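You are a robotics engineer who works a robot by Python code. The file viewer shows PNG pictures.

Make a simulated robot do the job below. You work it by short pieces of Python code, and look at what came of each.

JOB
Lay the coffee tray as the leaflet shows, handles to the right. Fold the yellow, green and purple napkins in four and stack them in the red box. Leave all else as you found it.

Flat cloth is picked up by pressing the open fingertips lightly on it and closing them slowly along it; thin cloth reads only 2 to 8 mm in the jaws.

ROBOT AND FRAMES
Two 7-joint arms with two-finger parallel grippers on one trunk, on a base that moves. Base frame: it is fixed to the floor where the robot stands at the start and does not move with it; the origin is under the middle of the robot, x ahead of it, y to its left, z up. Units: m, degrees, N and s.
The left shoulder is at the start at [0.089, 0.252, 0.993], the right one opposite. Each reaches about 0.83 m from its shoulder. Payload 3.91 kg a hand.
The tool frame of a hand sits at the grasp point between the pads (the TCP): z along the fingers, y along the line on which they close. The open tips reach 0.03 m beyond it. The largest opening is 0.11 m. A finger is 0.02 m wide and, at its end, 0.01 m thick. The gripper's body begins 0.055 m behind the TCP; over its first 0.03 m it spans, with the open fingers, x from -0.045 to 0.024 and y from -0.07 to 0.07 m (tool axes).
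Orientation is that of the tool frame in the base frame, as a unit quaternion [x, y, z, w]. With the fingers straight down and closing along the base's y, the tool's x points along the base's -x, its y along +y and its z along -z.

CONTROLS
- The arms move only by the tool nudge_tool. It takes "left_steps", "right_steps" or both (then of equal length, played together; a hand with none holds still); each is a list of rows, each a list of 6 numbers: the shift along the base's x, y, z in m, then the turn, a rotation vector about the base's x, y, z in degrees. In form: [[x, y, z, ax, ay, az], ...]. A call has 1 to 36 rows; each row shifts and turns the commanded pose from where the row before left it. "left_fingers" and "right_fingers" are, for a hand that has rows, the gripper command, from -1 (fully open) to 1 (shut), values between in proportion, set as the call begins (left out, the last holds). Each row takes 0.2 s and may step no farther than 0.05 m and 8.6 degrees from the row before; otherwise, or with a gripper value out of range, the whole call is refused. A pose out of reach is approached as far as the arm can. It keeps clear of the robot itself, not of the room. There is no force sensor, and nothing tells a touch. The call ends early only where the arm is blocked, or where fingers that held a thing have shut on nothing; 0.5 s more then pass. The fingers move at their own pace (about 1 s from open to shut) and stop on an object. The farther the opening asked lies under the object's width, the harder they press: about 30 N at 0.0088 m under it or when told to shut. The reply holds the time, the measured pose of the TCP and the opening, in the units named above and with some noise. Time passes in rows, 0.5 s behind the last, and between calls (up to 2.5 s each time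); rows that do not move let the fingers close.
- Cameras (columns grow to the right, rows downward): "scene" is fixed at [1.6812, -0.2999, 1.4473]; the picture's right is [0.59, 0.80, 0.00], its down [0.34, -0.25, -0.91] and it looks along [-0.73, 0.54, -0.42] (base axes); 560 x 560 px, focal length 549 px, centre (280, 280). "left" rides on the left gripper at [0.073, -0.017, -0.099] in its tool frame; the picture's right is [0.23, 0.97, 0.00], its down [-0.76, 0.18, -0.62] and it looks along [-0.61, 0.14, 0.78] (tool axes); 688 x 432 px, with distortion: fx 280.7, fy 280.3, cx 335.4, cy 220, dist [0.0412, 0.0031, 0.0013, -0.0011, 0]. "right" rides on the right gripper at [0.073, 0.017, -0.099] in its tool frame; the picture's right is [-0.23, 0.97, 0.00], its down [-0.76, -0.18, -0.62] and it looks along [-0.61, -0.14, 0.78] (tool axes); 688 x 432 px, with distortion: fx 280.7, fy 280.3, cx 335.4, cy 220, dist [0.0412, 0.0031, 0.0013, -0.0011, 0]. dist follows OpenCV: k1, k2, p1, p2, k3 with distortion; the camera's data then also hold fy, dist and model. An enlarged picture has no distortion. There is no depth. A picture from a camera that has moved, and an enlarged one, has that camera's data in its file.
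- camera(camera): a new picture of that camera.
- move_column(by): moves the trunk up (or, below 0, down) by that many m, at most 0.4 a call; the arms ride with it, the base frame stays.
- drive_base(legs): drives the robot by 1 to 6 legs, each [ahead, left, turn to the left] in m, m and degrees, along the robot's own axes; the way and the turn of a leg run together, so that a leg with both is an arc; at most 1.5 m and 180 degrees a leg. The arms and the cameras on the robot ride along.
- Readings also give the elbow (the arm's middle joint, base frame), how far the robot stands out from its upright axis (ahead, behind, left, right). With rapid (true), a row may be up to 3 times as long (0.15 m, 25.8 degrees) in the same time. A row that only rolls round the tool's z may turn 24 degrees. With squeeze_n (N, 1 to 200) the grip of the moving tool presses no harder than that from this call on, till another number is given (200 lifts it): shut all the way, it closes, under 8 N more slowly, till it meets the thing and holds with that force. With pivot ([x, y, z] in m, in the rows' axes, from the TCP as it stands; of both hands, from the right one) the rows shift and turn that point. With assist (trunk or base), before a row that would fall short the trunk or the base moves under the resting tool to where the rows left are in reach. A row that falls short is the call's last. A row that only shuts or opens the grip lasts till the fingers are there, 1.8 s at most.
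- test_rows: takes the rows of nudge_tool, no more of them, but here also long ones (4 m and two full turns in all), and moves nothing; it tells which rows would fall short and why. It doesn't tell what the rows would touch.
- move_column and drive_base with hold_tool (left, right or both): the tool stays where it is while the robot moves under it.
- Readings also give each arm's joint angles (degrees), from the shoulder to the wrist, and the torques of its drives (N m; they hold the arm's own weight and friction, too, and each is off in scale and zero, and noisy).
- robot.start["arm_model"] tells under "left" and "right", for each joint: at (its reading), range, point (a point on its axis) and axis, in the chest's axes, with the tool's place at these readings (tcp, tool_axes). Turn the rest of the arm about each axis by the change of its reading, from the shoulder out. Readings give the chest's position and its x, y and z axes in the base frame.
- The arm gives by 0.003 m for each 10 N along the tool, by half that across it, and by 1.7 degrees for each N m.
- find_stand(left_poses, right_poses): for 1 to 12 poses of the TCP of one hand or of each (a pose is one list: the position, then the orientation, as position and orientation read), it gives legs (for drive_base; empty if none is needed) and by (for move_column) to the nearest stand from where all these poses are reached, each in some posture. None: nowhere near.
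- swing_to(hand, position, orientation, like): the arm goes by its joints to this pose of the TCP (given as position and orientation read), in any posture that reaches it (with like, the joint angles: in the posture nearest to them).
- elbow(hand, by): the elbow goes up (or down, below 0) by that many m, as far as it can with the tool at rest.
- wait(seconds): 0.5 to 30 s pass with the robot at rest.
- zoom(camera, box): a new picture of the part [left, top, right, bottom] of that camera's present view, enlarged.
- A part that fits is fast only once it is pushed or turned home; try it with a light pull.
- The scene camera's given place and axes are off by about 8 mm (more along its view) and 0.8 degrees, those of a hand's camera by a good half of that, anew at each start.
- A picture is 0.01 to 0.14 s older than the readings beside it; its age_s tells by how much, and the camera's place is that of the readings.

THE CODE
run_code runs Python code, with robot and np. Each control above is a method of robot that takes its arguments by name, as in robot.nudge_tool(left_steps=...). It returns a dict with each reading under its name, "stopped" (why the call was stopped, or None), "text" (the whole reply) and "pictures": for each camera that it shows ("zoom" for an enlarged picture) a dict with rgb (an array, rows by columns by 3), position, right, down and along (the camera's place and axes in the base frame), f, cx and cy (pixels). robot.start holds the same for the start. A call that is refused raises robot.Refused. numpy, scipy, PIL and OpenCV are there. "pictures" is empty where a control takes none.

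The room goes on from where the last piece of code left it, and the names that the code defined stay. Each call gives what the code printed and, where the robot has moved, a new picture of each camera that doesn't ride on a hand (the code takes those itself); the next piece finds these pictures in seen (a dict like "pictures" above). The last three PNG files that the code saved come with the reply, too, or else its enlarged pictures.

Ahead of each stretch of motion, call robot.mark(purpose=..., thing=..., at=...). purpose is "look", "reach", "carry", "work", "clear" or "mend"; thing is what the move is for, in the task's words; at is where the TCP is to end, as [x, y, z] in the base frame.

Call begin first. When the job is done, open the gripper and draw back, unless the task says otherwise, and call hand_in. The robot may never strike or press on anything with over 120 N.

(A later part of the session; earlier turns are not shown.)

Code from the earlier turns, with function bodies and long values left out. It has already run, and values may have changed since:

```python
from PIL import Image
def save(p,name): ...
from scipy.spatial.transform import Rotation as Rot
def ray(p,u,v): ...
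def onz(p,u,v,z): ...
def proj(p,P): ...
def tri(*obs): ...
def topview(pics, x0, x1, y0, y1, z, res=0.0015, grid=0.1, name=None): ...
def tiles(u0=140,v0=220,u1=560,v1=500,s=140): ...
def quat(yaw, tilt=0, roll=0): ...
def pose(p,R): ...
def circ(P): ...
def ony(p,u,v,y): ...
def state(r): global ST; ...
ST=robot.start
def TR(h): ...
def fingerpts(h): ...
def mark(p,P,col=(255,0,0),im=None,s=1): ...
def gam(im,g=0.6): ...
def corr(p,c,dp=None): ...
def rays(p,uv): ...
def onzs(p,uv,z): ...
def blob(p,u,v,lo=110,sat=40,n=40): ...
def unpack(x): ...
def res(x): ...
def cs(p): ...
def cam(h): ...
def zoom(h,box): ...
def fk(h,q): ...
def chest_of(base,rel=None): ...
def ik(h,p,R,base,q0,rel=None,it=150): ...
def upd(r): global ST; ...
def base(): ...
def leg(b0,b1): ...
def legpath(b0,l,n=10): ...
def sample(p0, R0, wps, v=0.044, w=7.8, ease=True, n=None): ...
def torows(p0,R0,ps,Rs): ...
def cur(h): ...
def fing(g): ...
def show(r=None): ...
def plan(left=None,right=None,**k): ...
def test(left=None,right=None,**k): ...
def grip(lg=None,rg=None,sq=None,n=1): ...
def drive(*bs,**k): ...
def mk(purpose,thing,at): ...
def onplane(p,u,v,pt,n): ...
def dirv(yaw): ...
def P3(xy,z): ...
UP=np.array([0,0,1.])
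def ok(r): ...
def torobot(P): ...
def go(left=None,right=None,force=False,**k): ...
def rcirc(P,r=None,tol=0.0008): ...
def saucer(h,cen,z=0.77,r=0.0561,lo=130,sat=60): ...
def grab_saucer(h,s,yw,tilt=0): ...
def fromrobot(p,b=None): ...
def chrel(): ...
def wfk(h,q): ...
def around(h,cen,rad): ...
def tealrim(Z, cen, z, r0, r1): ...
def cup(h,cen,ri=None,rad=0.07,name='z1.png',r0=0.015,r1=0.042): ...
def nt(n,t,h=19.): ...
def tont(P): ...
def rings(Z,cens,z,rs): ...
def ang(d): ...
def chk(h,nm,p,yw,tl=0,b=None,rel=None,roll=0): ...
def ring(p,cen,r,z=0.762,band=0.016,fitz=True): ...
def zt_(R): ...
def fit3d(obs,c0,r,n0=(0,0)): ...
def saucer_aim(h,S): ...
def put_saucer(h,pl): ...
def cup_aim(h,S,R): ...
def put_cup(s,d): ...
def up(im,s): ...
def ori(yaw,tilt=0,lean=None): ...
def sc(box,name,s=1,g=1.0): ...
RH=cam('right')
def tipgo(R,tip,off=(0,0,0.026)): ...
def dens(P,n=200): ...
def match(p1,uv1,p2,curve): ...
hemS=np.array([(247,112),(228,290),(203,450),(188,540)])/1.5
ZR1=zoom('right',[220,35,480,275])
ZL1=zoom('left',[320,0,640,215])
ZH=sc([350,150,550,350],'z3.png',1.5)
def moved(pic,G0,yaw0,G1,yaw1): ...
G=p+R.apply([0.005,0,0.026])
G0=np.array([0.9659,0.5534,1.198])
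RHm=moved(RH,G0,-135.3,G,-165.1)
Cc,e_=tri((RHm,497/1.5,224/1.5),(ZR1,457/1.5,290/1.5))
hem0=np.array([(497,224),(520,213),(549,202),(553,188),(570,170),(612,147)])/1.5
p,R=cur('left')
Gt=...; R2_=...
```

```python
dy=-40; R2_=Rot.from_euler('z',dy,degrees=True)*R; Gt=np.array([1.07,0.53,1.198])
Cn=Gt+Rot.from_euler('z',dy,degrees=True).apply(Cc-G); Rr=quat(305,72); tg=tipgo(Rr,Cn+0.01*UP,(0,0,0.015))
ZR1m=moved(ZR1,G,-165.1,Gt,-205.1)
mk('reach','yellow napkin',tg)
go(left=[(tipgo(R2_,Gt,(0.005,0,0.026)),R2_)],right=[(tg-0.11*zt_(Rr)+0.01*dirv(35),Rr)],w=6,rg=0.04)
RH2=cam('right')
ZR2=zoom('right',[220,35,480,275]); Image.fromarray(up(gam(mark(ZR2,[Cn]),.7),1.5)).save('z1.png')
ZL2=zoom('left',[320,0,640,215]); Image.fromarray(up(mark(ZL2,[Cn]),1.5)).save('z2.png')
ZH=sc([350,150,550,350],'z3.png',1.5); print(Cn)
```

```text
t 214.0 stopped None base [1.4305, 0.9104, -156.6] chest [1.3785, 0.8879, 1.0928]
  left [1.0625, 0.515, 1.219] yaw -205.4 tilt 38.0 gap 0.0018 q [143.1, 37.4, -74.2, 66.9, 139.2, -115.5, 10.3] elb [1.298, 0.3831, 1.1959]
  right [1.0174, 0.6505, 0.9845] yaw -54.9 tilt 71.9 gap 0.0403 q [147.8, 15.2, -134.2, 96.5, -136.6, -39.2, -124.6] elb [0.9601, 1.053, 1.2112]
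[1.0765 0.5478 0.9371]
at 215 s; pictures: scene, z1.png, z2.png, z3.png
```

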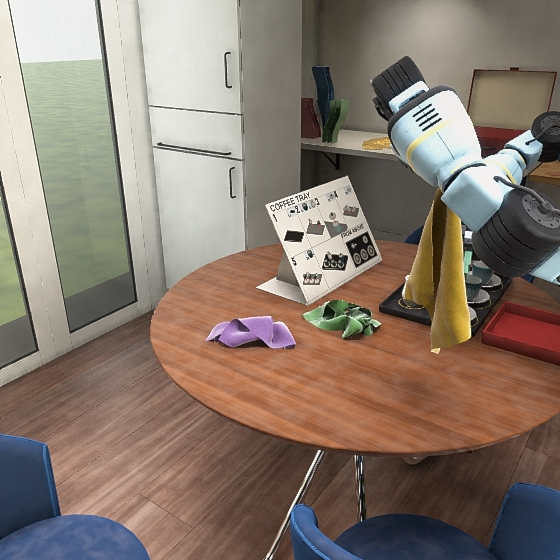

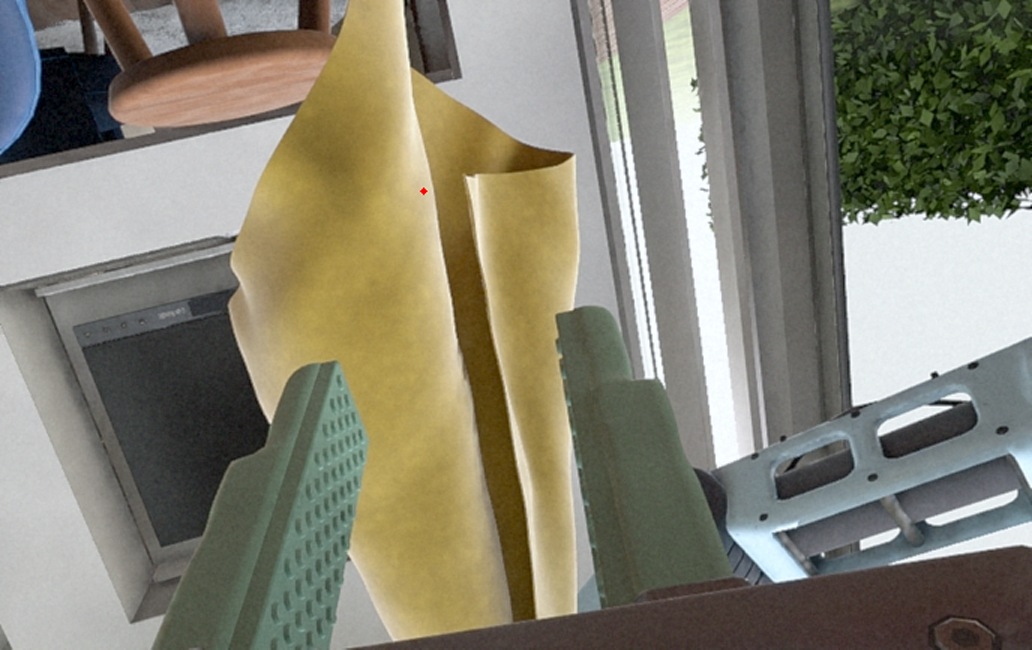

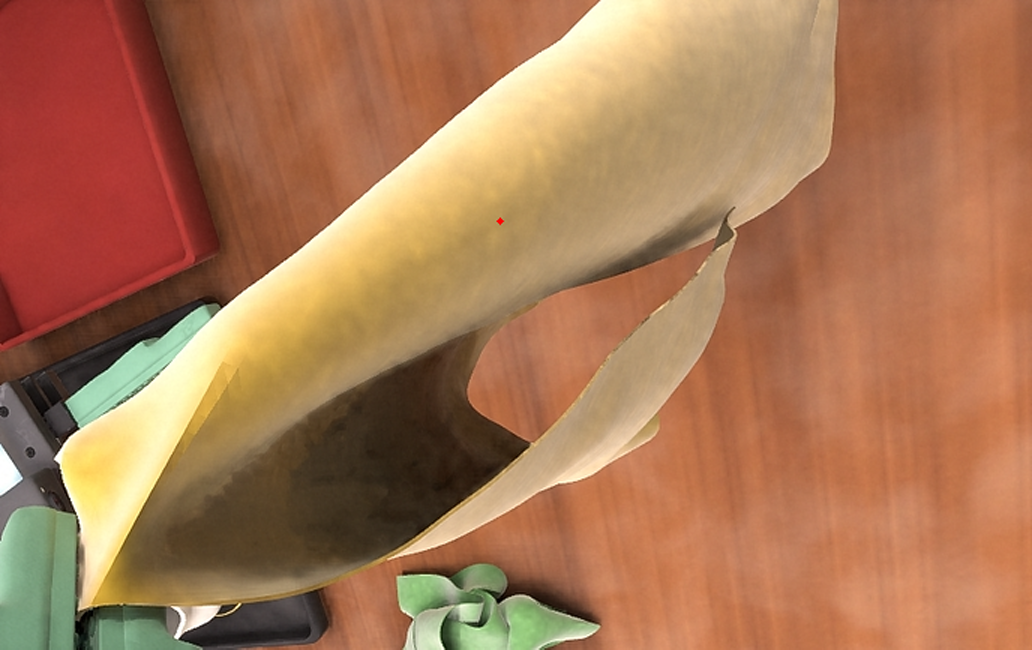

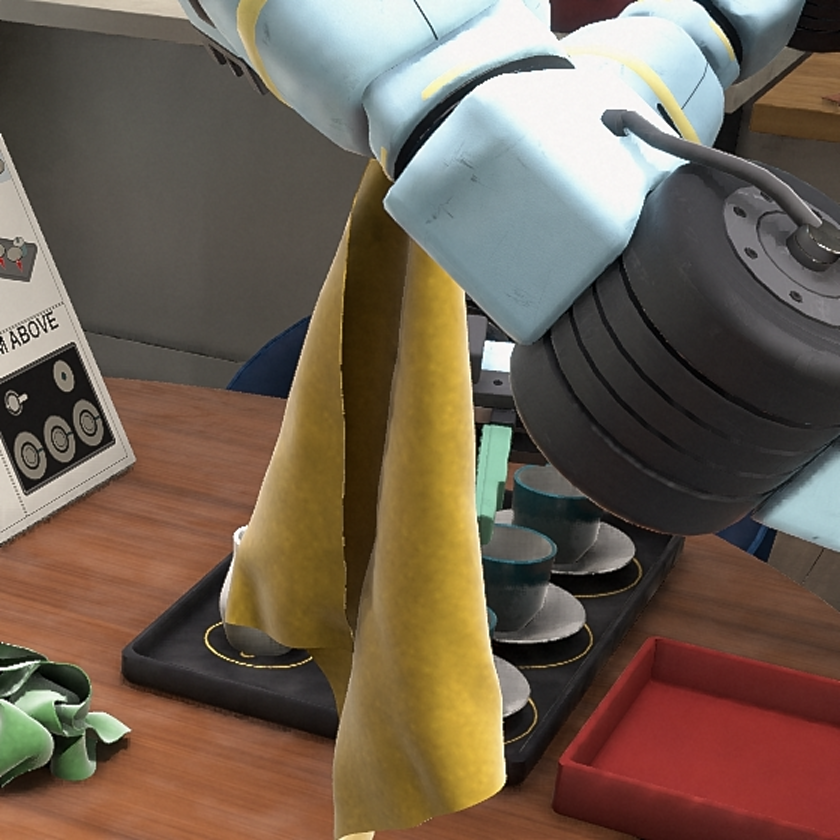

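```python
C2,e_=tri((ZR1m,457/1.5,290/1.5),(ZR2,464/1.5,175/1.5)); print(C2,e_,np.linalg.norm(C2-Gt))
hemb=np.array([(464,175),(476,176),(510,172),(545,167),(574,154)])/1.5
for uv in [(480,286),(500,283),(550,268),(600,257),(660,240)]: print(uv,match(ZR1m,np.array(uv)/1.5,ZR2,hemb))
hemv=np.array([(464,175),(472,220),(487,300),(510,420),(530,520),(535,615)])/1.5
for uv in [(475,340),(497,420),(520,510)]: print('v',uv,match(ZR1m,np.array(uv)/1.5,ZR2,hemv))
print('D',tri((ZR1m,456/1.5,59/1.5),(ZH,345/1.5,850/1.5)))
for t in (0.16,0.18,0.2,0.22,0.24):
    o,d=ray(ZR2,440/1.5,230/1.5); print('ridge',(o+t*d).round(3))
```

```text
[1.0856 0.5571 0.9373] [0.001368212427008548, 0.0013682124270082909] 0.2625377411961717
(480, 286) (array([1.107 , 0.5661, 0.9399]), 0.0011)
(500, 283) (array([1.1116, 0.5597, 0.9399]), 0.0014)
(550, 268) (array([1.1236, 0.5433, 0.9385]), 0.0007)
(600, 257) (array([1.1356, 0.5268, 0.9379]), 0.0009)
(660, 240) (array([1.1505, 0.5064, 0.9364]), 0.0003)
v (475, 340) (array([1.0868, 0.5537, 0.9598]), 0.0001)
v (497, 420) (array([1.0876, 0.5508, 0.994 ]), 0.0)
v (520, 510) (array([1.0884, 0.5482, 1.0342]), 0.0002)
D (array([1.0769, 0.5227, 0.8439]), [0.0011896134068019217, 0.0011896134068019094])
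ridge [1.041 0.619 0.948]
ridge [1.051 0.601 0.949]
ridge [1.06  0.584 0.949]
ridge [1.069 0.566 0.949]
ridge [1.079 0.548 0.949]
at 215 s; pictures: none, as the robot has not moved
```

```python
Rr=quat(312,72); tipR=C2+0.018*dirv(312)+0.006*dirv(42)+0.009*UP; tg=tipgo(Rr,tipR,(0,0,0.03))
go(right=[(tg-0.04*zt_(Rr),Rr,0.03),(tg,None,0.012)],rg=0.026)
ZR3=zoom('right',[230,60,450,260]); Image.fromarray(up(gam(ZR3['rgb'],.7),1.5)).save('z1.png')
```

```text
t 219.3 stopped None base [1.4305, 0.9104, -156.6] chest [1.3784, 0.8879, 1.0928]
  left [1.0625, 0.515, 1.219] yaw -205.2 tilt 38.1 gap 0.0018 q [143.1, 37.4, -74.1, 67.0, 139.2, -115.5, 10.5] elb [1.298, 0.3831, 1.1959]
  right [1.0838, 0.568, 0.9549] yaw -48.0 tilt 72.2 gap 0.0264 q [140.3, 0.3, -129.2, 85.1, -137.4, -38.7, -123.0] elb [0.977, 0.965, 1.175]
at 219 s; pictures: scene, z1.png
```

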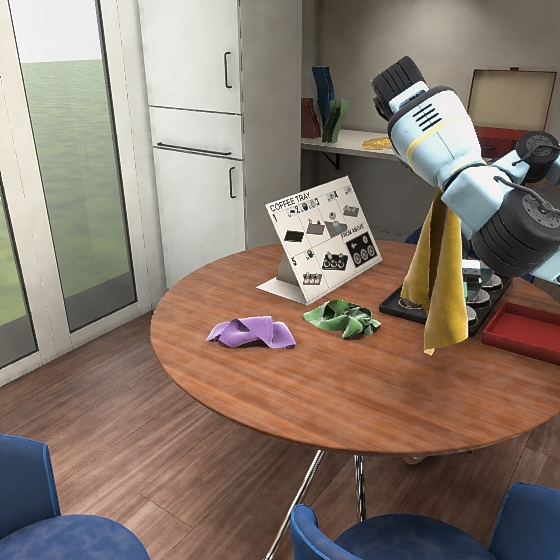

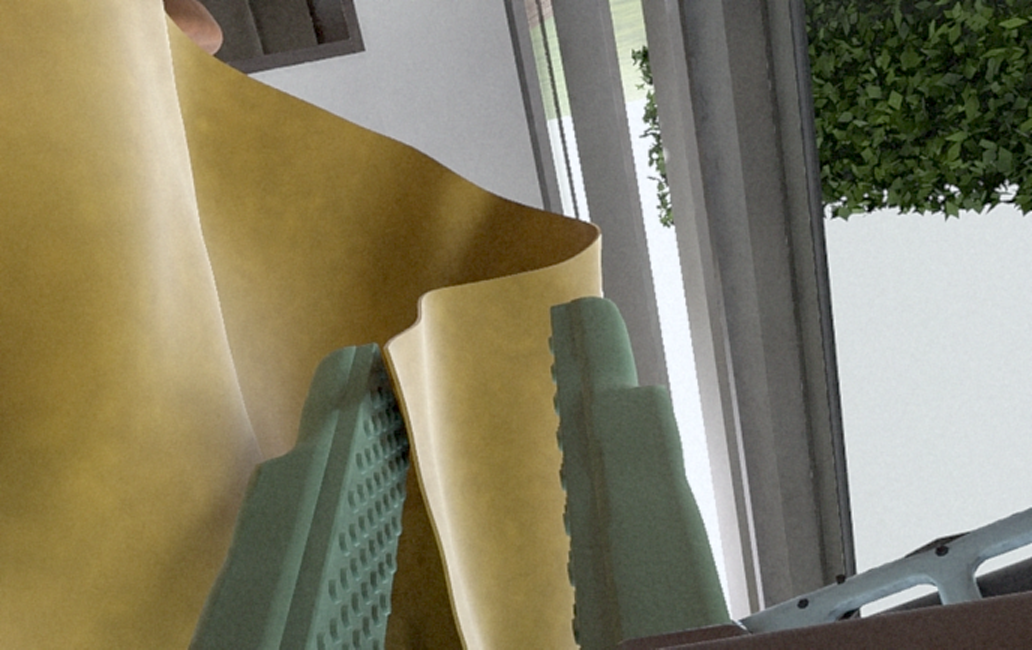

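```python
p,R=TR('right')
print(proj(ZR3,C2)*1.5); X,e_=tri((ZR2,464/1.5,175/1.5),(ZR3,386/1.5,347/1.5)); print(X,e_,R.inv().apply(X-p))
X,e_=tri((ZR1m,457/1.5,290/1.5),(ZR3,386/1.5,347/1.5)); print(X,e_,R.inv().apply(X-p))
grip(rg=0.0)
ZR3=zoom('right',[230,60,450,260]); Image.fromarray(up(gam(ZR3['rgb'],.7),1.5)).save('z1.png')
```

```text
[[409.0472 351.9965]]
[1.0832 0.5584 0.9358] [0.001521821016842527, 0.0015218210168424986] [ 0.0161 -0.0069  0.0123]
[1.0834 0.5546 0.9372] [0.001182685651806415, 0.001182685651806271] [ 0.0138 -0.0093  0.0146]
gaps 0.0018 0.0018 None
at 223 s; pictures: scene, z1.png
```

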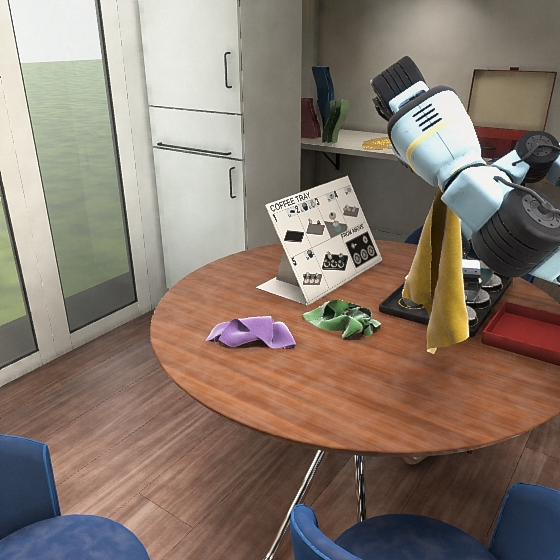

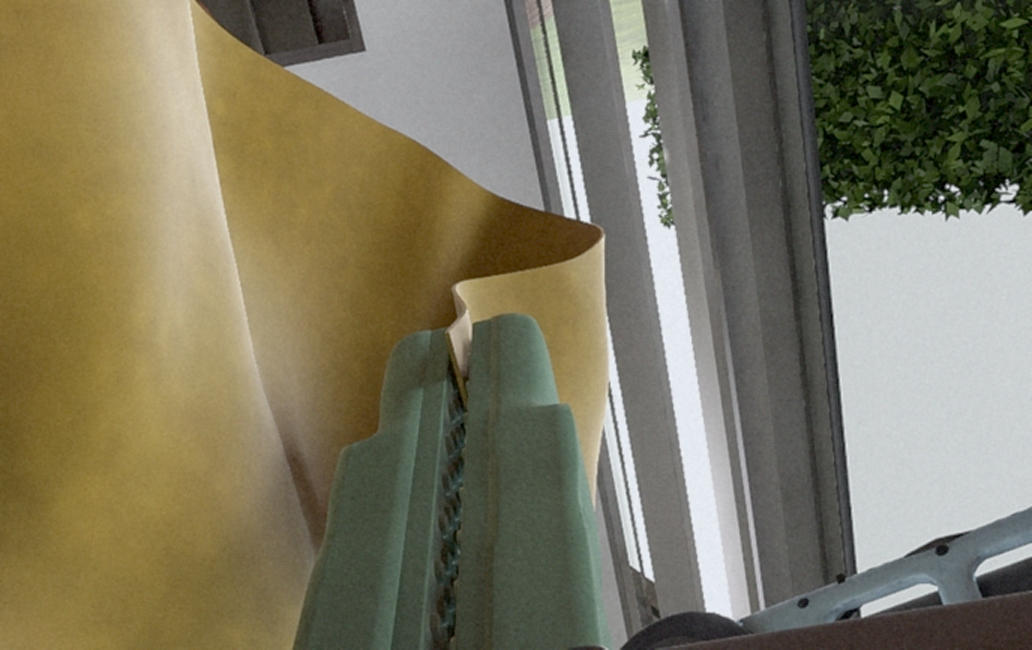

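```python
E1=dirv(199.7); E2=dirv(289.7); O=np.array([0.94,0.745,0.])
def wk(a,b,z): return O+a*E1+b*E2+z*UP      # a: away from robot, b: away from tray
def unwk(P): return np.array([(P-O)@E1,(P-O)@E2,P[2]])
offL=np.array([0.008,0,0.022]); offR=np.array([-0.005,0,0.022])
def both(seq,**k):
    wl=[];wr=[]
    for s in seq:
        gl,Rl_,gr,Rr_=s[:4]; v=s[4:] 
        wl.append((tipgo(Rl_,gl,offL),Rl_)+tuple(v)); wr.append((tipgo(Rr_,gr,offR),Rr_)+tuple(v))
    return dict(left=wl,right=wr)
def grips():
    pl_,Rl_=TR('left');pr_,Rr_=TR('right'); return pl_+Rl_.apply(offL),pr_+Rr_.apply(offR)
gl,gr=grips(); print(unwk(gl),unwk(gr),np.linalg.norm(gl-gr))
RLs=ori(250,25,130); RRs=quat(275,30)
seq=[(wk(-0.075,0.28,1.15),ori(205,32,105),wk(-0.075,0.115,1.02),quat(292,52)),(wk(-0.09,0.305,1.10),RLs,wk(-0.09,0.075,1.10),RRs)]
a=both(seq); out,end,n=plan(**a)
pl_=cur('left')[0]+np.cumsum(np.array(out['left_steps'])[:,:3],0); pr_=cur('right')[0]+np.cumsum(np.array(out['right_steps'])[:,:3],0)
print(np.linalg.norm(pl_-pr_,axis=1).round(3))
rest=[(wk(-0.11,0.305,1.0),RLs,wk(-0.11,0.075,1.0),RRs),(wk(0.02,0.305,0.89),RLs,wk(0.02,0.075,0.89),RRs),(wk(-0.12,0.305,0.77),RLs,wk(-0.12,0.075,0.77),RRs)]
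test(**both(seq+rest))
```

```text
[-0.0507  0.2511  1.2006] [-0.084   0.2356  0.9532] 0.2501331732222923
[0.263 0.252 0.246 0.243 0.242 0.242 0.241 0.242 0.245 0.249 0.254 0.258 0.259]
24 rows: right hand would fall short: row 6, 7, 8, 9, 10 (row 6: joint 1, 5 at its end (1 is at the shoulder); short by 0.014 m and 4.0 degrees; another posture of the arm reaches the last pose; with assist the robot looks for a place from which the rows are in reach)
at 223 s; pictures: scene
```

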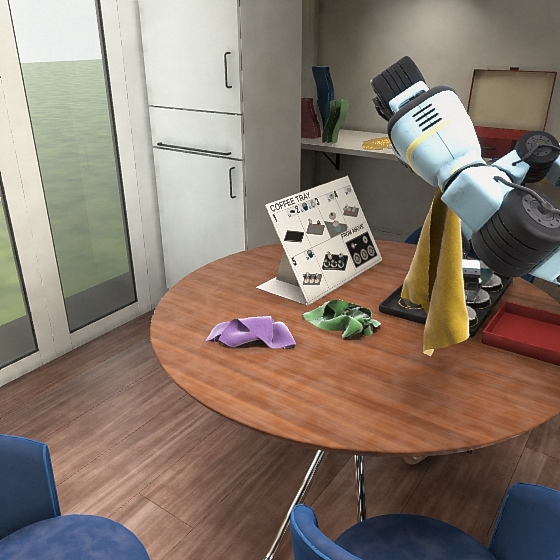

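```python
for r1,r2,rs_ in [((280,72),(265,55),(265,35)),((275,68),(262,50),(270,35)),((285,75),(268,62),(270,40))]:
    RRs=quat(*rs_)
    seq=[(wk(-0.06,0.265,1.185),ori(175,35,90),wk(-0.075,0.16,0.98),quat(*r1)),(wk(-0.075,0.285,1.14),ori(212,30,110),wk(-0.08,0.105,1.03),quat(*r2)),(wk(-0.09,0.305,1.09),RLs,wk(-0.09,0.075,1.09),RRs)]
    rest=[(wk(-0.11,0.305,1.0),RLs,wk(-0.11,0.075,1.0),RRs),(wk(0.02,0.305,0.89),RLs,wk(0.02,0.075,0.89),RRs),(wk(-0.12,0.305,0.77),RLs,wk(-0.12,0.075,0.77),RRs)]
    print(r1,r2,rs_,end=' ');test(**both(seq+rest))
```

```text
(280, 72) (265, 55) (265, 35) 24 rows: every row is in reach
(275, 68) (262, 50) (270, 35) 24 rows: every row is in reach
(285, 75) (268, 62) (270, 40) 24 rows: every row is in reach
at 223 s; pictures: scene
```

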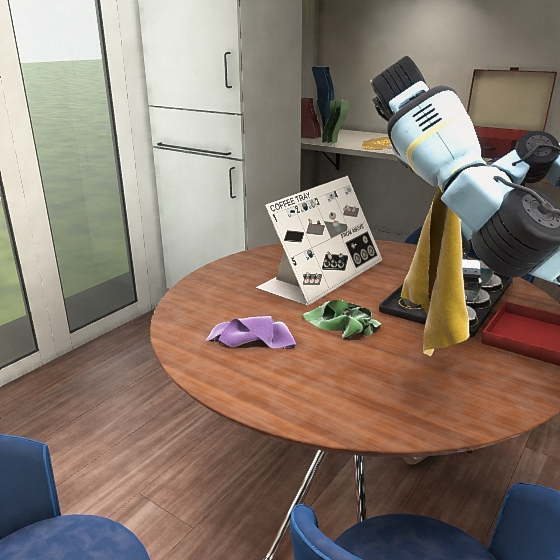

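```python
RRs=quat(270,35)
seq=[(wk(-0.06,0.265,1.185),ori(175,35,90),wk(-0.075,0.16,0.98),quat(275,68)),(wk(-0.075,0.285,1.14),ori(212,30,110),wk(-0.08,0.105,1.03),quat(262,50)),(wk(-0.09,0.305,1.09),RLs,wk(-0.09,0.075,1.09),RRs)]
a=both(seq); mk('work','yellow napkin',a['right'][-1][0])
go(**a)
def looks(box=[350,150,560,400],s=1.5):
    global LA,RA,ZS
    LA=cam('left');RA=cam('right'); Image.fromarray(np.vstack([LA['rgb'],gam(RA['rgb'],.8)])).save('l.png')
    ZS=sc(box,'z1.png',s)
looks()
```

```text
t 226.6 stopped None base [1.4305, 0.9105, -156.6] chest [1.3785, 0.8879, 1.0938]
  left [1.1306, 0.4734, 1.1078] yaw -107.4 tilt 25.0 gap 0.0018 q [149.1, 66.8, -88.7, 110.0, 121.2, -88.5, 95.7] elb [1.4531, 0.325, 1.1589]
  right [1.0512, 0.7204, 1.1045] yaw -90.1 tilt 35.1 gap 0.0018 q [143.8, 27.7, -82.2, 115.1, -78.5, 65.5, -153.5] elb [0.9521, 1.117, 1.2069]
at 227 s; pictures: scene, l.png, z1.png
```

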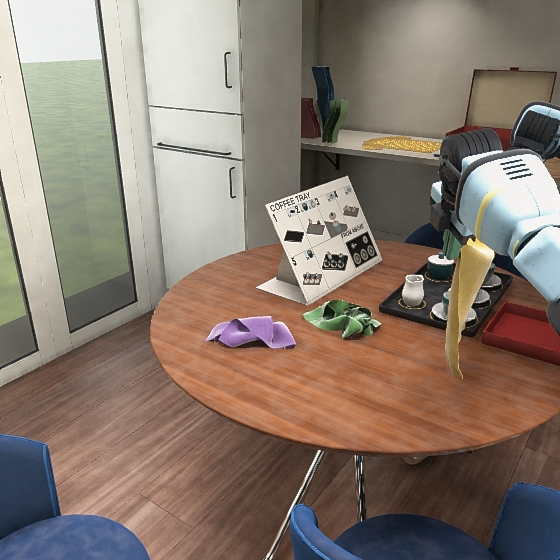

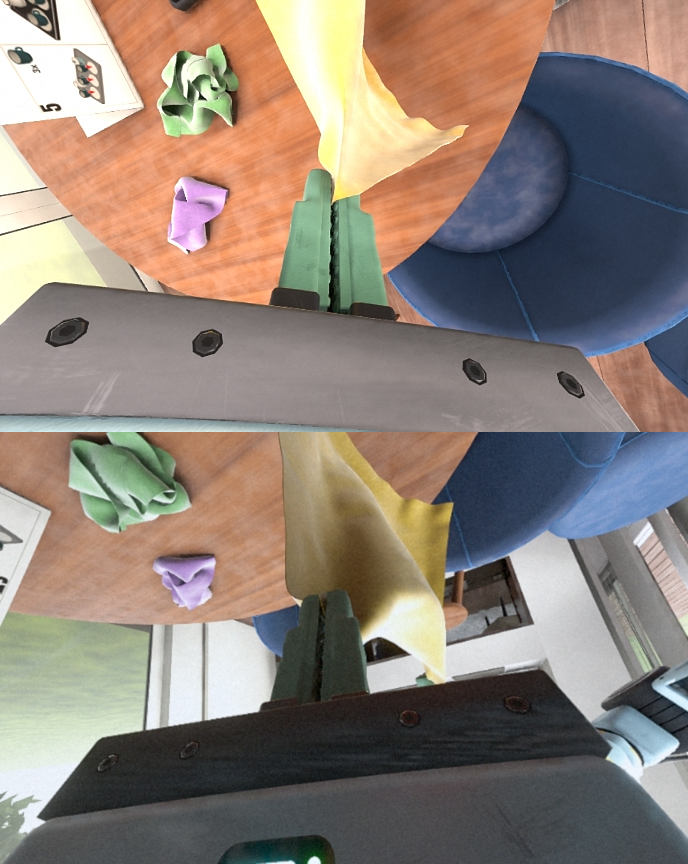

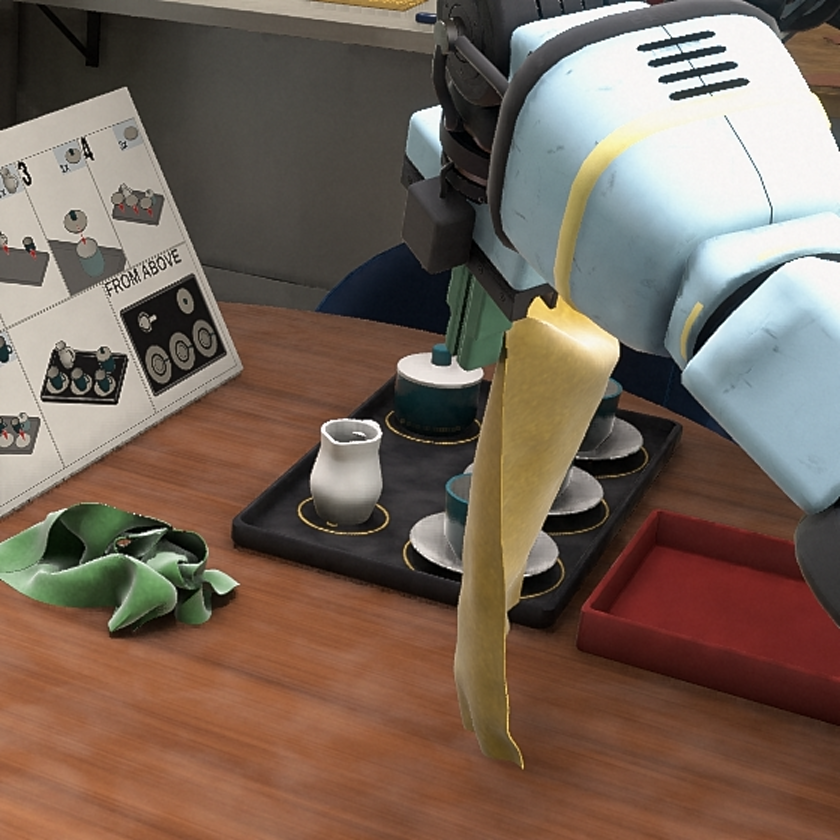

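```python
print('A',unwk(tri((ZS,523/1.5,768/1.5),(LA,467,125))[0]))
RRs=quat(272,25); RLs=ori(258,20,125)
bl,br=0.318,0.072
def st(a,z,v=None): return (wk(a,bl,z),RLs,wk(a,br,z),RRs)+((v,) if v else ())
seq=[st(-0.155,1.05),st(-0.13,1.01,0.03),st(0.03,0.875,0.03)]
a=both(seq); mk('work','yellow napkin',a['right'][-1][0])
test(**both(seq+[st(-0.11,0.775)]))
go(**a)
looks([350,230,560,440])
```

```text
A [-0.1534  0.325   0.8568]
16 rows: right hand would fall short: row 10, 11 (row 10: joint 7 at its end (1 is at the shoulder); short by 0.009 m and 0.0 degrees; another posture of the arm reaches the last pose; with assist the robot looks for a place from which the rows are in reach)
NOT MOVED: right hand would fall short: row 12 (row 12: joint 7 at its end (1 is at the shoulder); short by 0.015 m and 0.0 degrees; another posture of the arm reaches the last pose; with assist the robot looks for a place from which the rows are in reach)
Traceback (most recent call last):
  File "code96", line 9, in <module>
    go(**a)
    ~~^^^^^
  File "code22", line 8, in go
    if not ok(r): print('NOT MOVED:',r['text']); raise RuntimeError('path short')
                                                 ^^^^^^^^^^^^^^^^^^^^^^^^^^^^^^^^
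RuntimeError: path short
at 227 s; pictures: scene
```

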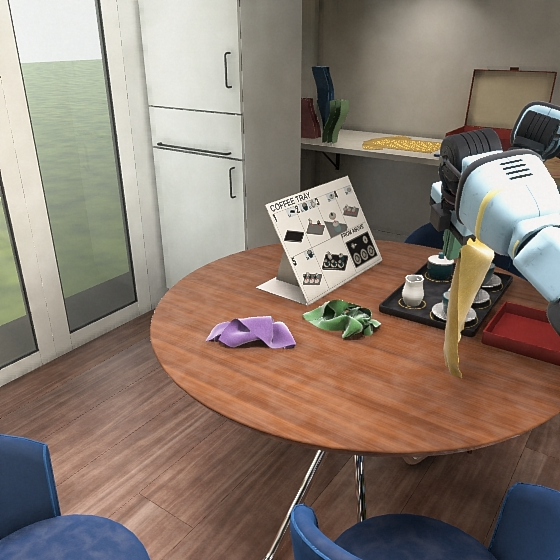

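```python
RRs=quat(258,25)
seq=[st(-0.145,1.05),st(-0.125,1.005,0.03),st(0.03,0.87,0.03)]
test(**both(seq+[st(-0.11,0.775)]))
go(**both(seq))
looks([350,230,560,440])
```

```text
16 rows: every row is in reach
t 231.9 stopped None base [1.4306, 0.9104, -156.6] chest [1.3787, 0.888, 1.094]
  left [1.0213, 0.4213, 0.8884] yaw -100.3 tilt 20.0 gap 0.0018 q [127.5, 54.0, -102.4, 90.6, 108.2, -68.5, 86.8] elb [1.363, 0.3319, 1.103]
  right [0.939, 0.6801, 0.8866] yaw -101.9 tilt 25.1 gap 0.0018 q [128.9, 19.4, -104.3, 97.2, -94.9, 54.6, -153.7] elb [0.9352, 1.0599, 1.1221]
at 232 s; pictures: scene, l.png, z1.png
```

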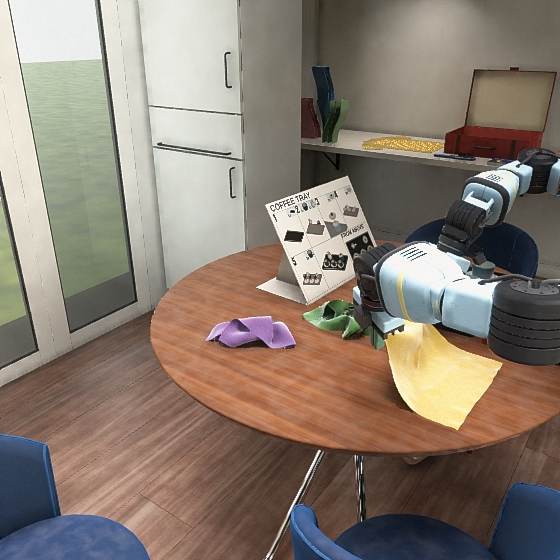

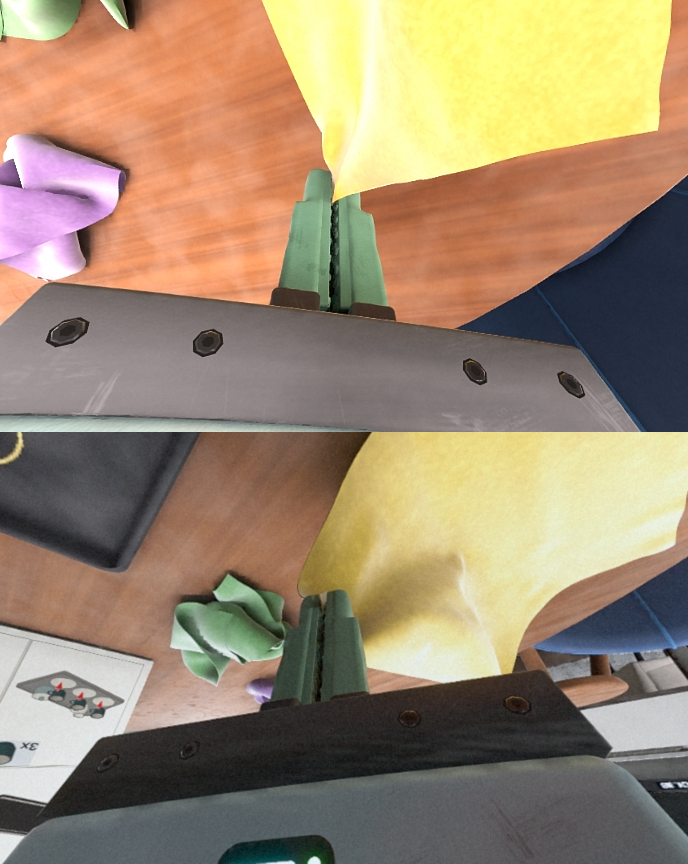

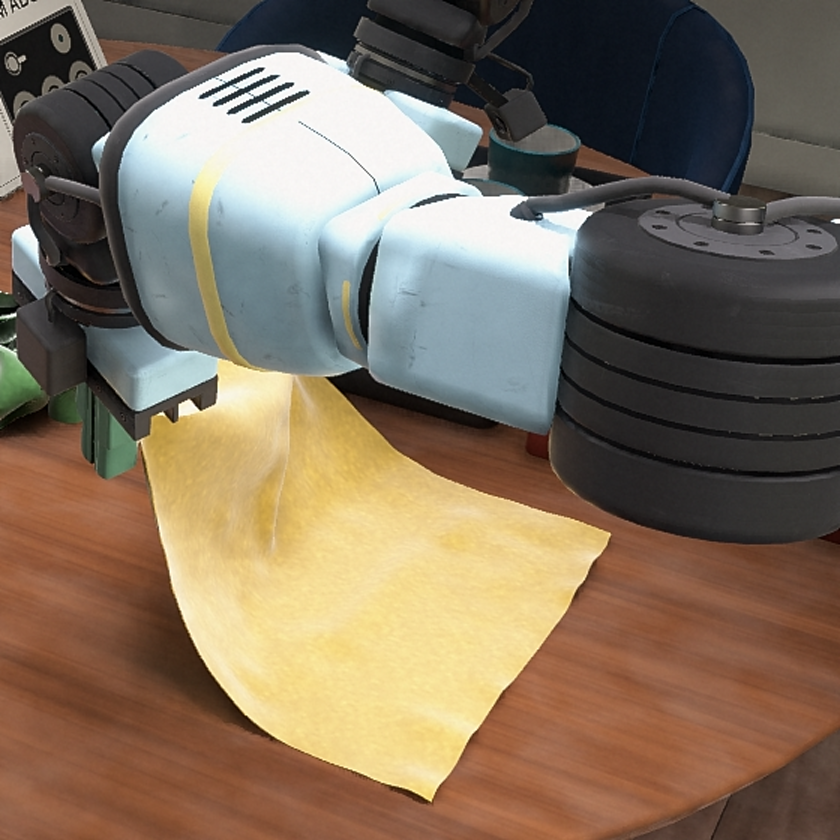

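```python
A_=onz(ZS,433/1.5,802/1.5,0.757); D_=onz(ZS,610/1.5,534/1.5,0.757)
print(unwk(A_),unwk(D_),np.linalg.norm(A_-D_))
X,e_=tri((ZS,433/1.5,802/1.5),(LA,659,130)); print(unwk(X),e_,unwk(onz(LA,659,130,0.756)),unwk(onz(RA,676,543-432,0.758)))
print([unwk(g) for g in grips()])
print([unwk(onz(ZS,u/1.5,v/1.5,0.757)).round(3) for u,v in[(380,783),(330,765),(550,516),(480,497),(465,745),(520,665),(570,600)]])
```

```text
[-0.1507  0.3552  0.757 ] [-0.162   0.0706  0.757 ] 0.28481270813150805
[-0.1528  0.3603  0.7618] [0.0010655816237937963, 0.0010655816237937908] [-0.1577  0.3615  0.756 ] [-0.1571  0.3632  0.758 ]
[array([0.0303, 0.3184, 0.8696]), array([0.0301, 0.0725, 0.8688])]
[array([-0.125,  0.356,  0.757]), array([-0.101,  0.356,  0.757]), array([-0.128,  0.07 ,  0.757]), array([-0.089,  0.072,  0.757]), array([-0.151,  0.304,  0.757]), array([-0.154,  0.224,  0.757]), array([-0.16 ,  0.15 ,  0.757])]
at 232 s; pictures: none, as the robot has not moved
```

```python
def lean(R,t,d): return Rot.from_rotvec(-np.radians(t)*dirv(d+90))*R
RLe=lean(RLs,12,200); RRe=lean(RRs,12,200)
seq=[(wk(-0.05,0.329,0.865),RLs,wk(-0.052,0.078,0.867),RRs,0.03),
     (wk(-0.105,0.339,0.826),RLe,wk(-0.11,0.085,0.83),RRe,0.03),
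     (wk(-0.137,0.344,0.778),RLe,wk(-0.143,0.088,0.783),RRe,0.018)]
a=both(seq); mk('work','yellow napkin',a['right'][-1][0])
go(**a)
looks([380,270,560,450])
```

```text
t 234.5 stopped None base [1.4305, 0.9104, -156.6] chest [1.3785, 0.8879, 1.094]
  left [1.1911, 0.4553, 0.7968] yaw -102.5 tilt 25.9 gap 0.0018 q [115.4, 84.6, -107.9, 129.0, 78.2, -46.7, 97.3] elb [1.541, 0.325, 1.069]
  right [1.1112, 0.7242, 0.7977] yaw -102.5 tilt 33.0 gap 0.0018 q [119.7, 10.3, -114.7, 127.3, -141.7, 69.8, -104.8] elb [0.945, 1.0101, 1.0642]
at 235 s; pictures: scene, l.png, z1.png
```

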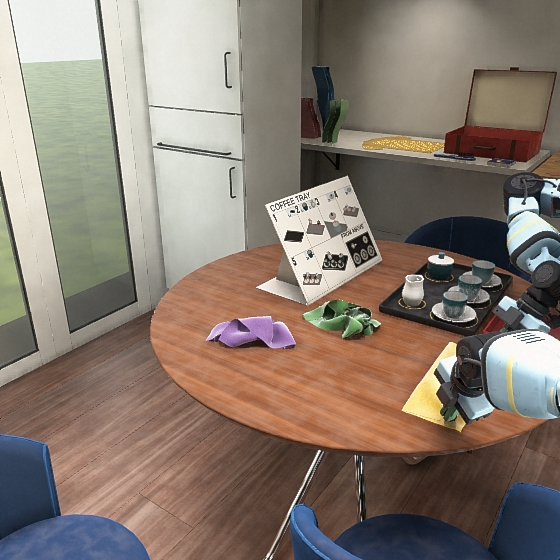

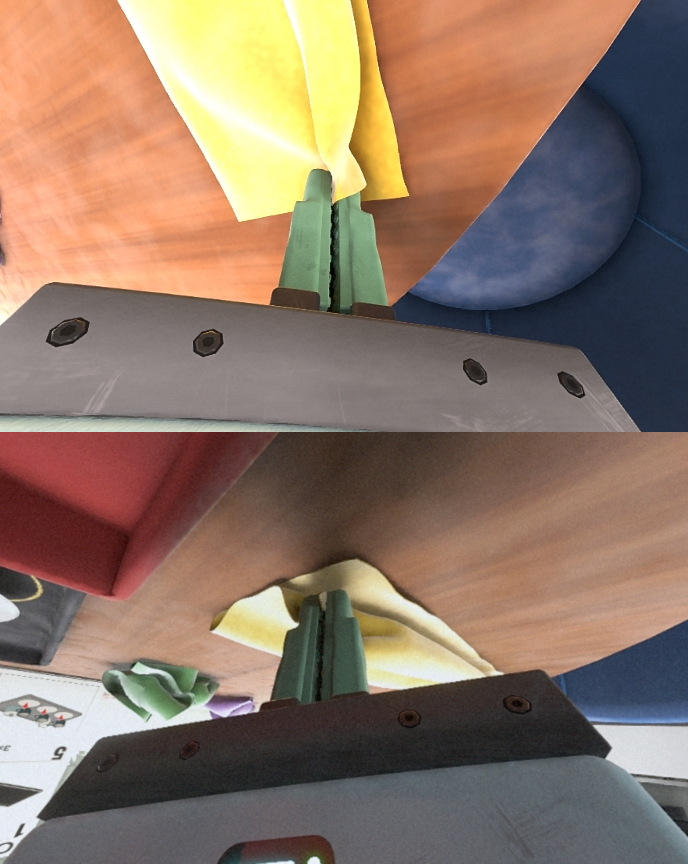

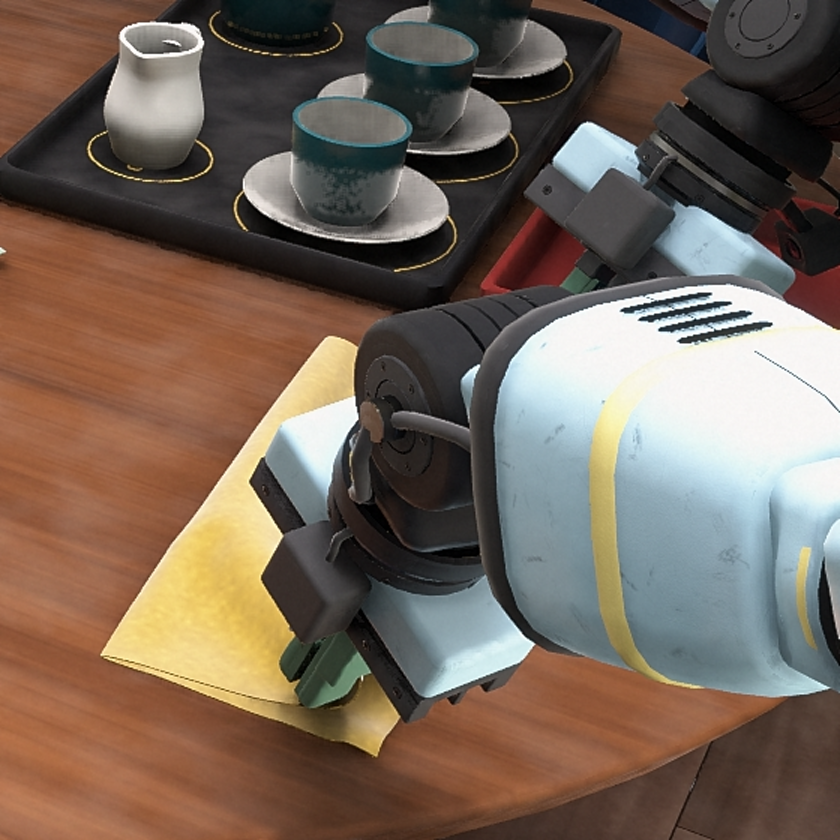

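```python
print([unwk(onz(ZS,u/1.5,v/1.5,z)).round(3) for u,v,z in[(102,657,.758),(378,756,.757),(328,337,.765)]])
print([unwk(onz(LA,u,v,z)).round(3) for u,v,z in[(240,221,.757),(409,196,.756),(370,0,.756)]],[unwk(onz(RA,u,v-432,z)).round(3) for u,v,z in[(358,558,.759),(211,630,.763)]])
Za_=zoom('left',[220,80,440,240]);Zb_=zoom('right',[200,100,440,260]); Image.fromarray(np.vstack([gam(Za_['rgb'],1.3),gam(Zb_['rgb'],.8)])).save('l.png')
Zc_=sc([420,390,480,440],'z1.png')
```

```text
[array([-0.039,  0.36 ,  0.758]), array([-0.156,  0.357,  0.757]), array([-0.036,  0.058,  0.765])]
[array([-0.049,  0.36 ,  0.757]), array([-0.163,  0.363,  0.756]), array([-0.165,  0.279,  0.756])] [array([-0.169,  0.08 ,  0.759]), array([-0.031,  0.072,  0.763])]
at 235 s; pictures: l.png, z1.png
```

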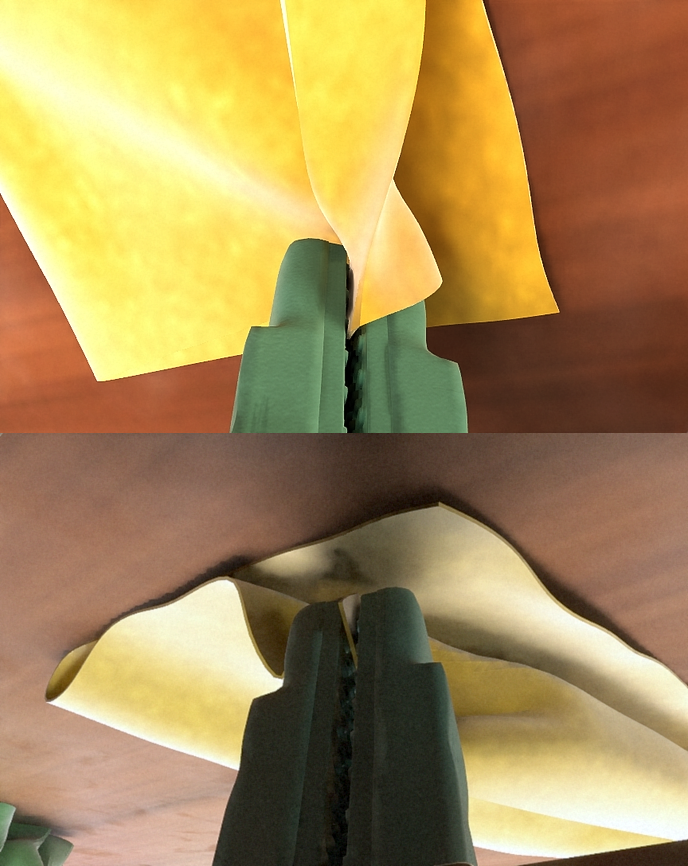

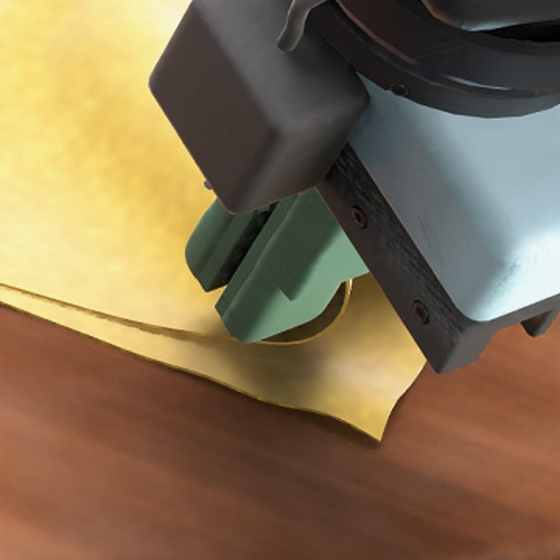

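```python
hem=[(439,503),(380,520),(320,545),(260,567),(200,586),(140,607),(100,640),(70,655),(46,697),(62,695),(100,640),(170,598),(232,578),(243,620),(260,660),(283,680)]
for b in (0.072,0.08):
    P=np.array([unwk(onplane(Zb_,u,v-433,wk(0,b,0),E2)) for u,v in hem]); print(b,P[:,[0,2]].round(3).tolist())
print([unwk(onz(Zb_,u,v-433,0.7595)).round(3).tolist() for u,v in hem[:9]])
p,R=TR('right'); print('tip',unwk(p+R.apply([0.012,0,0.03])),'corner',unwk(p+R.apply([0.014,0,0.013])))
p,R=TR('left'); print('exit',unwk(p+R.apply([0.01,0,0.028])),'corner',unwk(p+R.apply([-0.008,0,0.028])))
print(unwk(tri((Za_,441,285),(Zc_,352,285))[0]),unwk(tri((Za_,558,312),(Zc_,382,441))[0]))
```

```text
0.072 [[-0.174, 0.766], [-0.161, 0.763], [-0.145, 0.762], [-0.127, 0.759], [-0.105, 0.755], [-0.078, 0.751], [-0.058, 0.753], [-0.041, 0.752], [-0.03, 0.762], [-0.041, 0.765], [-0.058, 0.753], [-0.092, 0.753], [-0.118, 0.758], [-0.124, 0.77], [-0.131, 0.781], [-0.139, 0.787]]
0.08 [[-0.167, 0.758], [-0.152, 0.755], [-0.136, 0.753], [-0.115, 0.75], [-0.091, 0.746], [-0.061, 0.741], [-0.039, 0.744], [-0.02, 0.743], [-0.008, 0.754], [-0.02, 0.756], [-0.039, 0.744], [-0.077, 0.744], [-0.105, 0.749], [-0.111, 0.762], [-0.12, 0.774], [-0.128, 0.781]]
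[[-0.168, 0.079, 0.76], [-0.157, 0.076, 0.76], [-0.143, 0.074, 0.76], [-0.128, 0.071, 0.76], [-0.112, 0.068, 0.76], [-0.094, 0.065, 0.76], [-0.071, 0.067, 0.76], [-0.056, 0.066, 0.76], [-0.022, 0.075, 0.76]]
tip [-0.1466  0.079   0.7663] corner [-0.1542  0.0713  0.7796]
exit [-0.1366  0.34    0.7728] corner [-0.1262  0.3546  0.7707]
[-0.1478  0.3469  0.7819] [-0.1607  0.3616  0.7596]
at 235 s; pictures: none, as the robot has not moved
```

```python
seq=[(wk(-0.062,0.338,0.828),RLe,wk(-0.085,0.086,0.835),RRe,0.025),
     (wk(-0.092,0.340,0.779),RLe,wk(-0.125,0.087,0.784),RRe,0.016)]
a=both(seq); mk('work','yellow napkin',a['right'][-1][0])
go(**a)
looks([380,270,560,450])
```

```text
t 236.9 stopped None base [1.4305, 0.9104, -156.6] chest [1.3788, 0.8881, 1.0953]
  left [1.1476, 0.4432, 0.7982] yaw -102.5 tilt 25.9 gap 0.0018 q [117.3, 77.4, -108.1, 121.3, 82.0, -46.6, 96.2] elb [1.4988, 0.3179, 1.07]
  right [1.0941, 0.7192, 0.7992] yaw -102.5 tilt 33.0 gap 0.0018 q [120.4, 11.6, -114.8, 125.2, -140.7, 66.9, -107.2] elb [0.943, 1.0168, 1.07]
at 237 s; pictures: scene, l.png, z1.png
```

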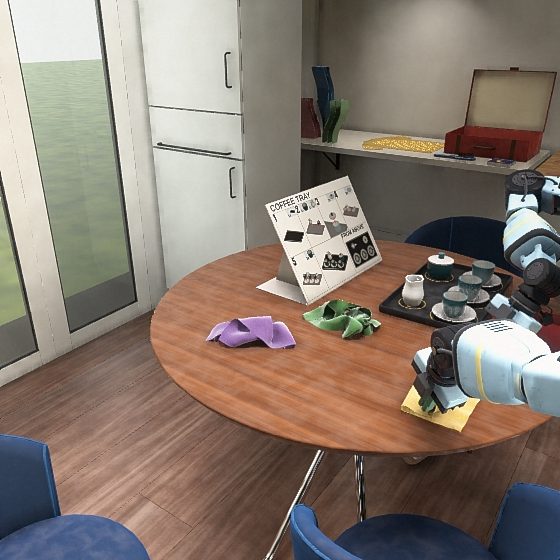

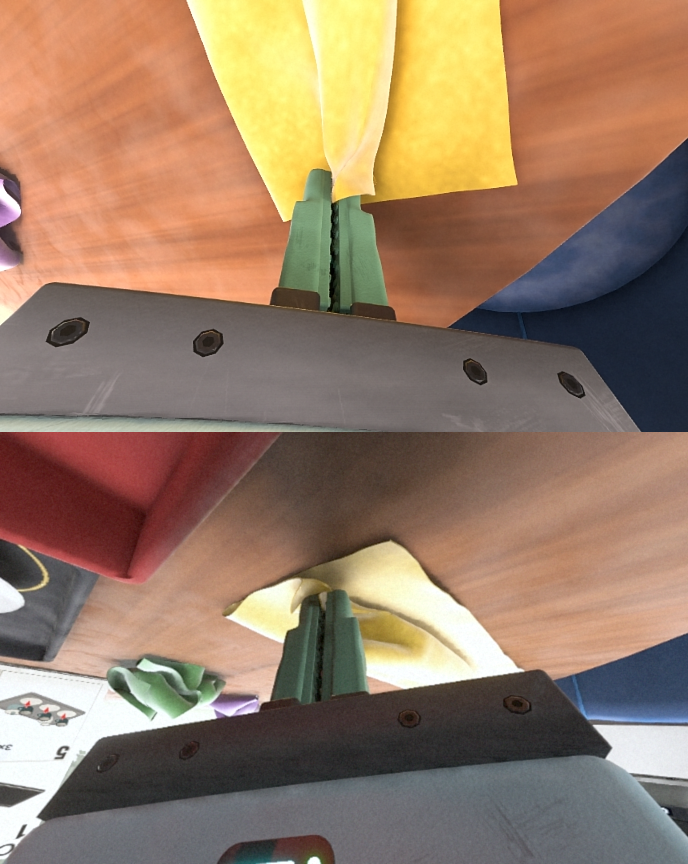

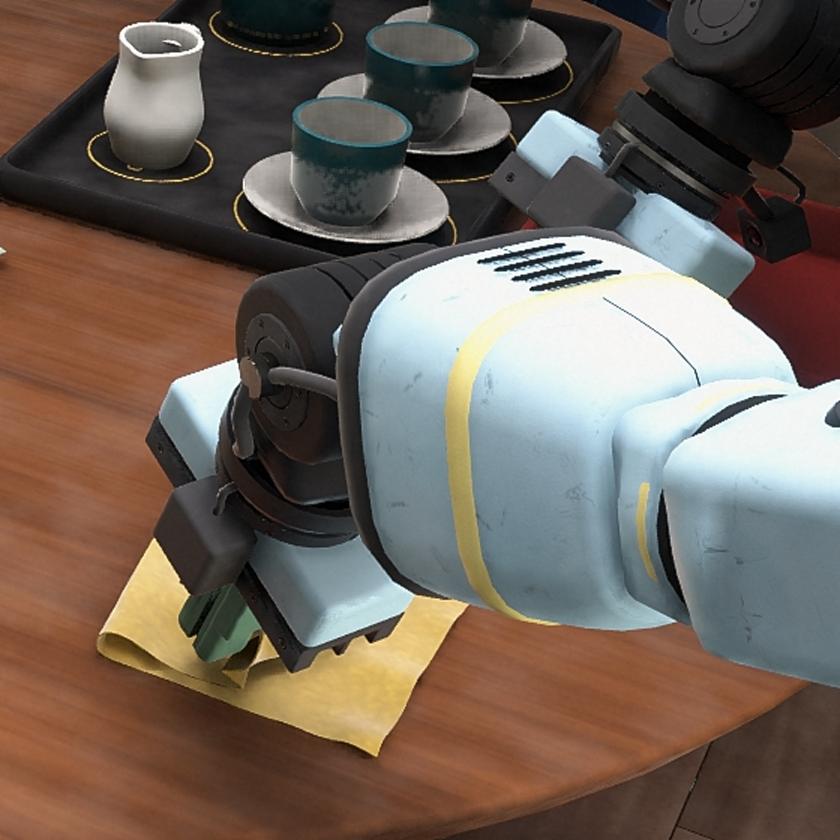

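```python
mk('mend','yellow napkin',tipgo(RRe,wk(-0.11,0.087,0.79),offR))
seq=[(wk(-0.045,0.338,0.865),RLs,wk(-0.05,0.085,0.872),RRs,0.03),
     (wk(0.03,0.338,0.865),RLs,wk(0.03,0.085,0.872),RRs,0.03),
     (wk(0.07,0.338,0.822),RLs,wk(0.075,0.085,0.828),RRs,0.025)]
go(**both(seq))
looks([350,270,530,450])
```

```text
t 239.5 stopped None base [1.4305, 0.9104, -156.6] chest [1.3778, 0.8878, 1.0887]
  left [0.9898, 0.3897, 0.8405] yaw -100.3 tilt 20.1 gap 0.0018 q [120.8, 48.6, -99.8, 76.9, 108.4, -67.6, 77.8] elb [1.332, 0.3421, 1.071]
  right [0.9012, 0.6532, 0.844] yaw -102.1 tilt 25.2 gap 0.0018 q [123.6, 14.7, -104.2, 84.0, -93.7, 52.4, -162.5] elb [0.9368, 1.0321, 1.0849]
at 240 s; pictures: scene, l.png, z1.png
```

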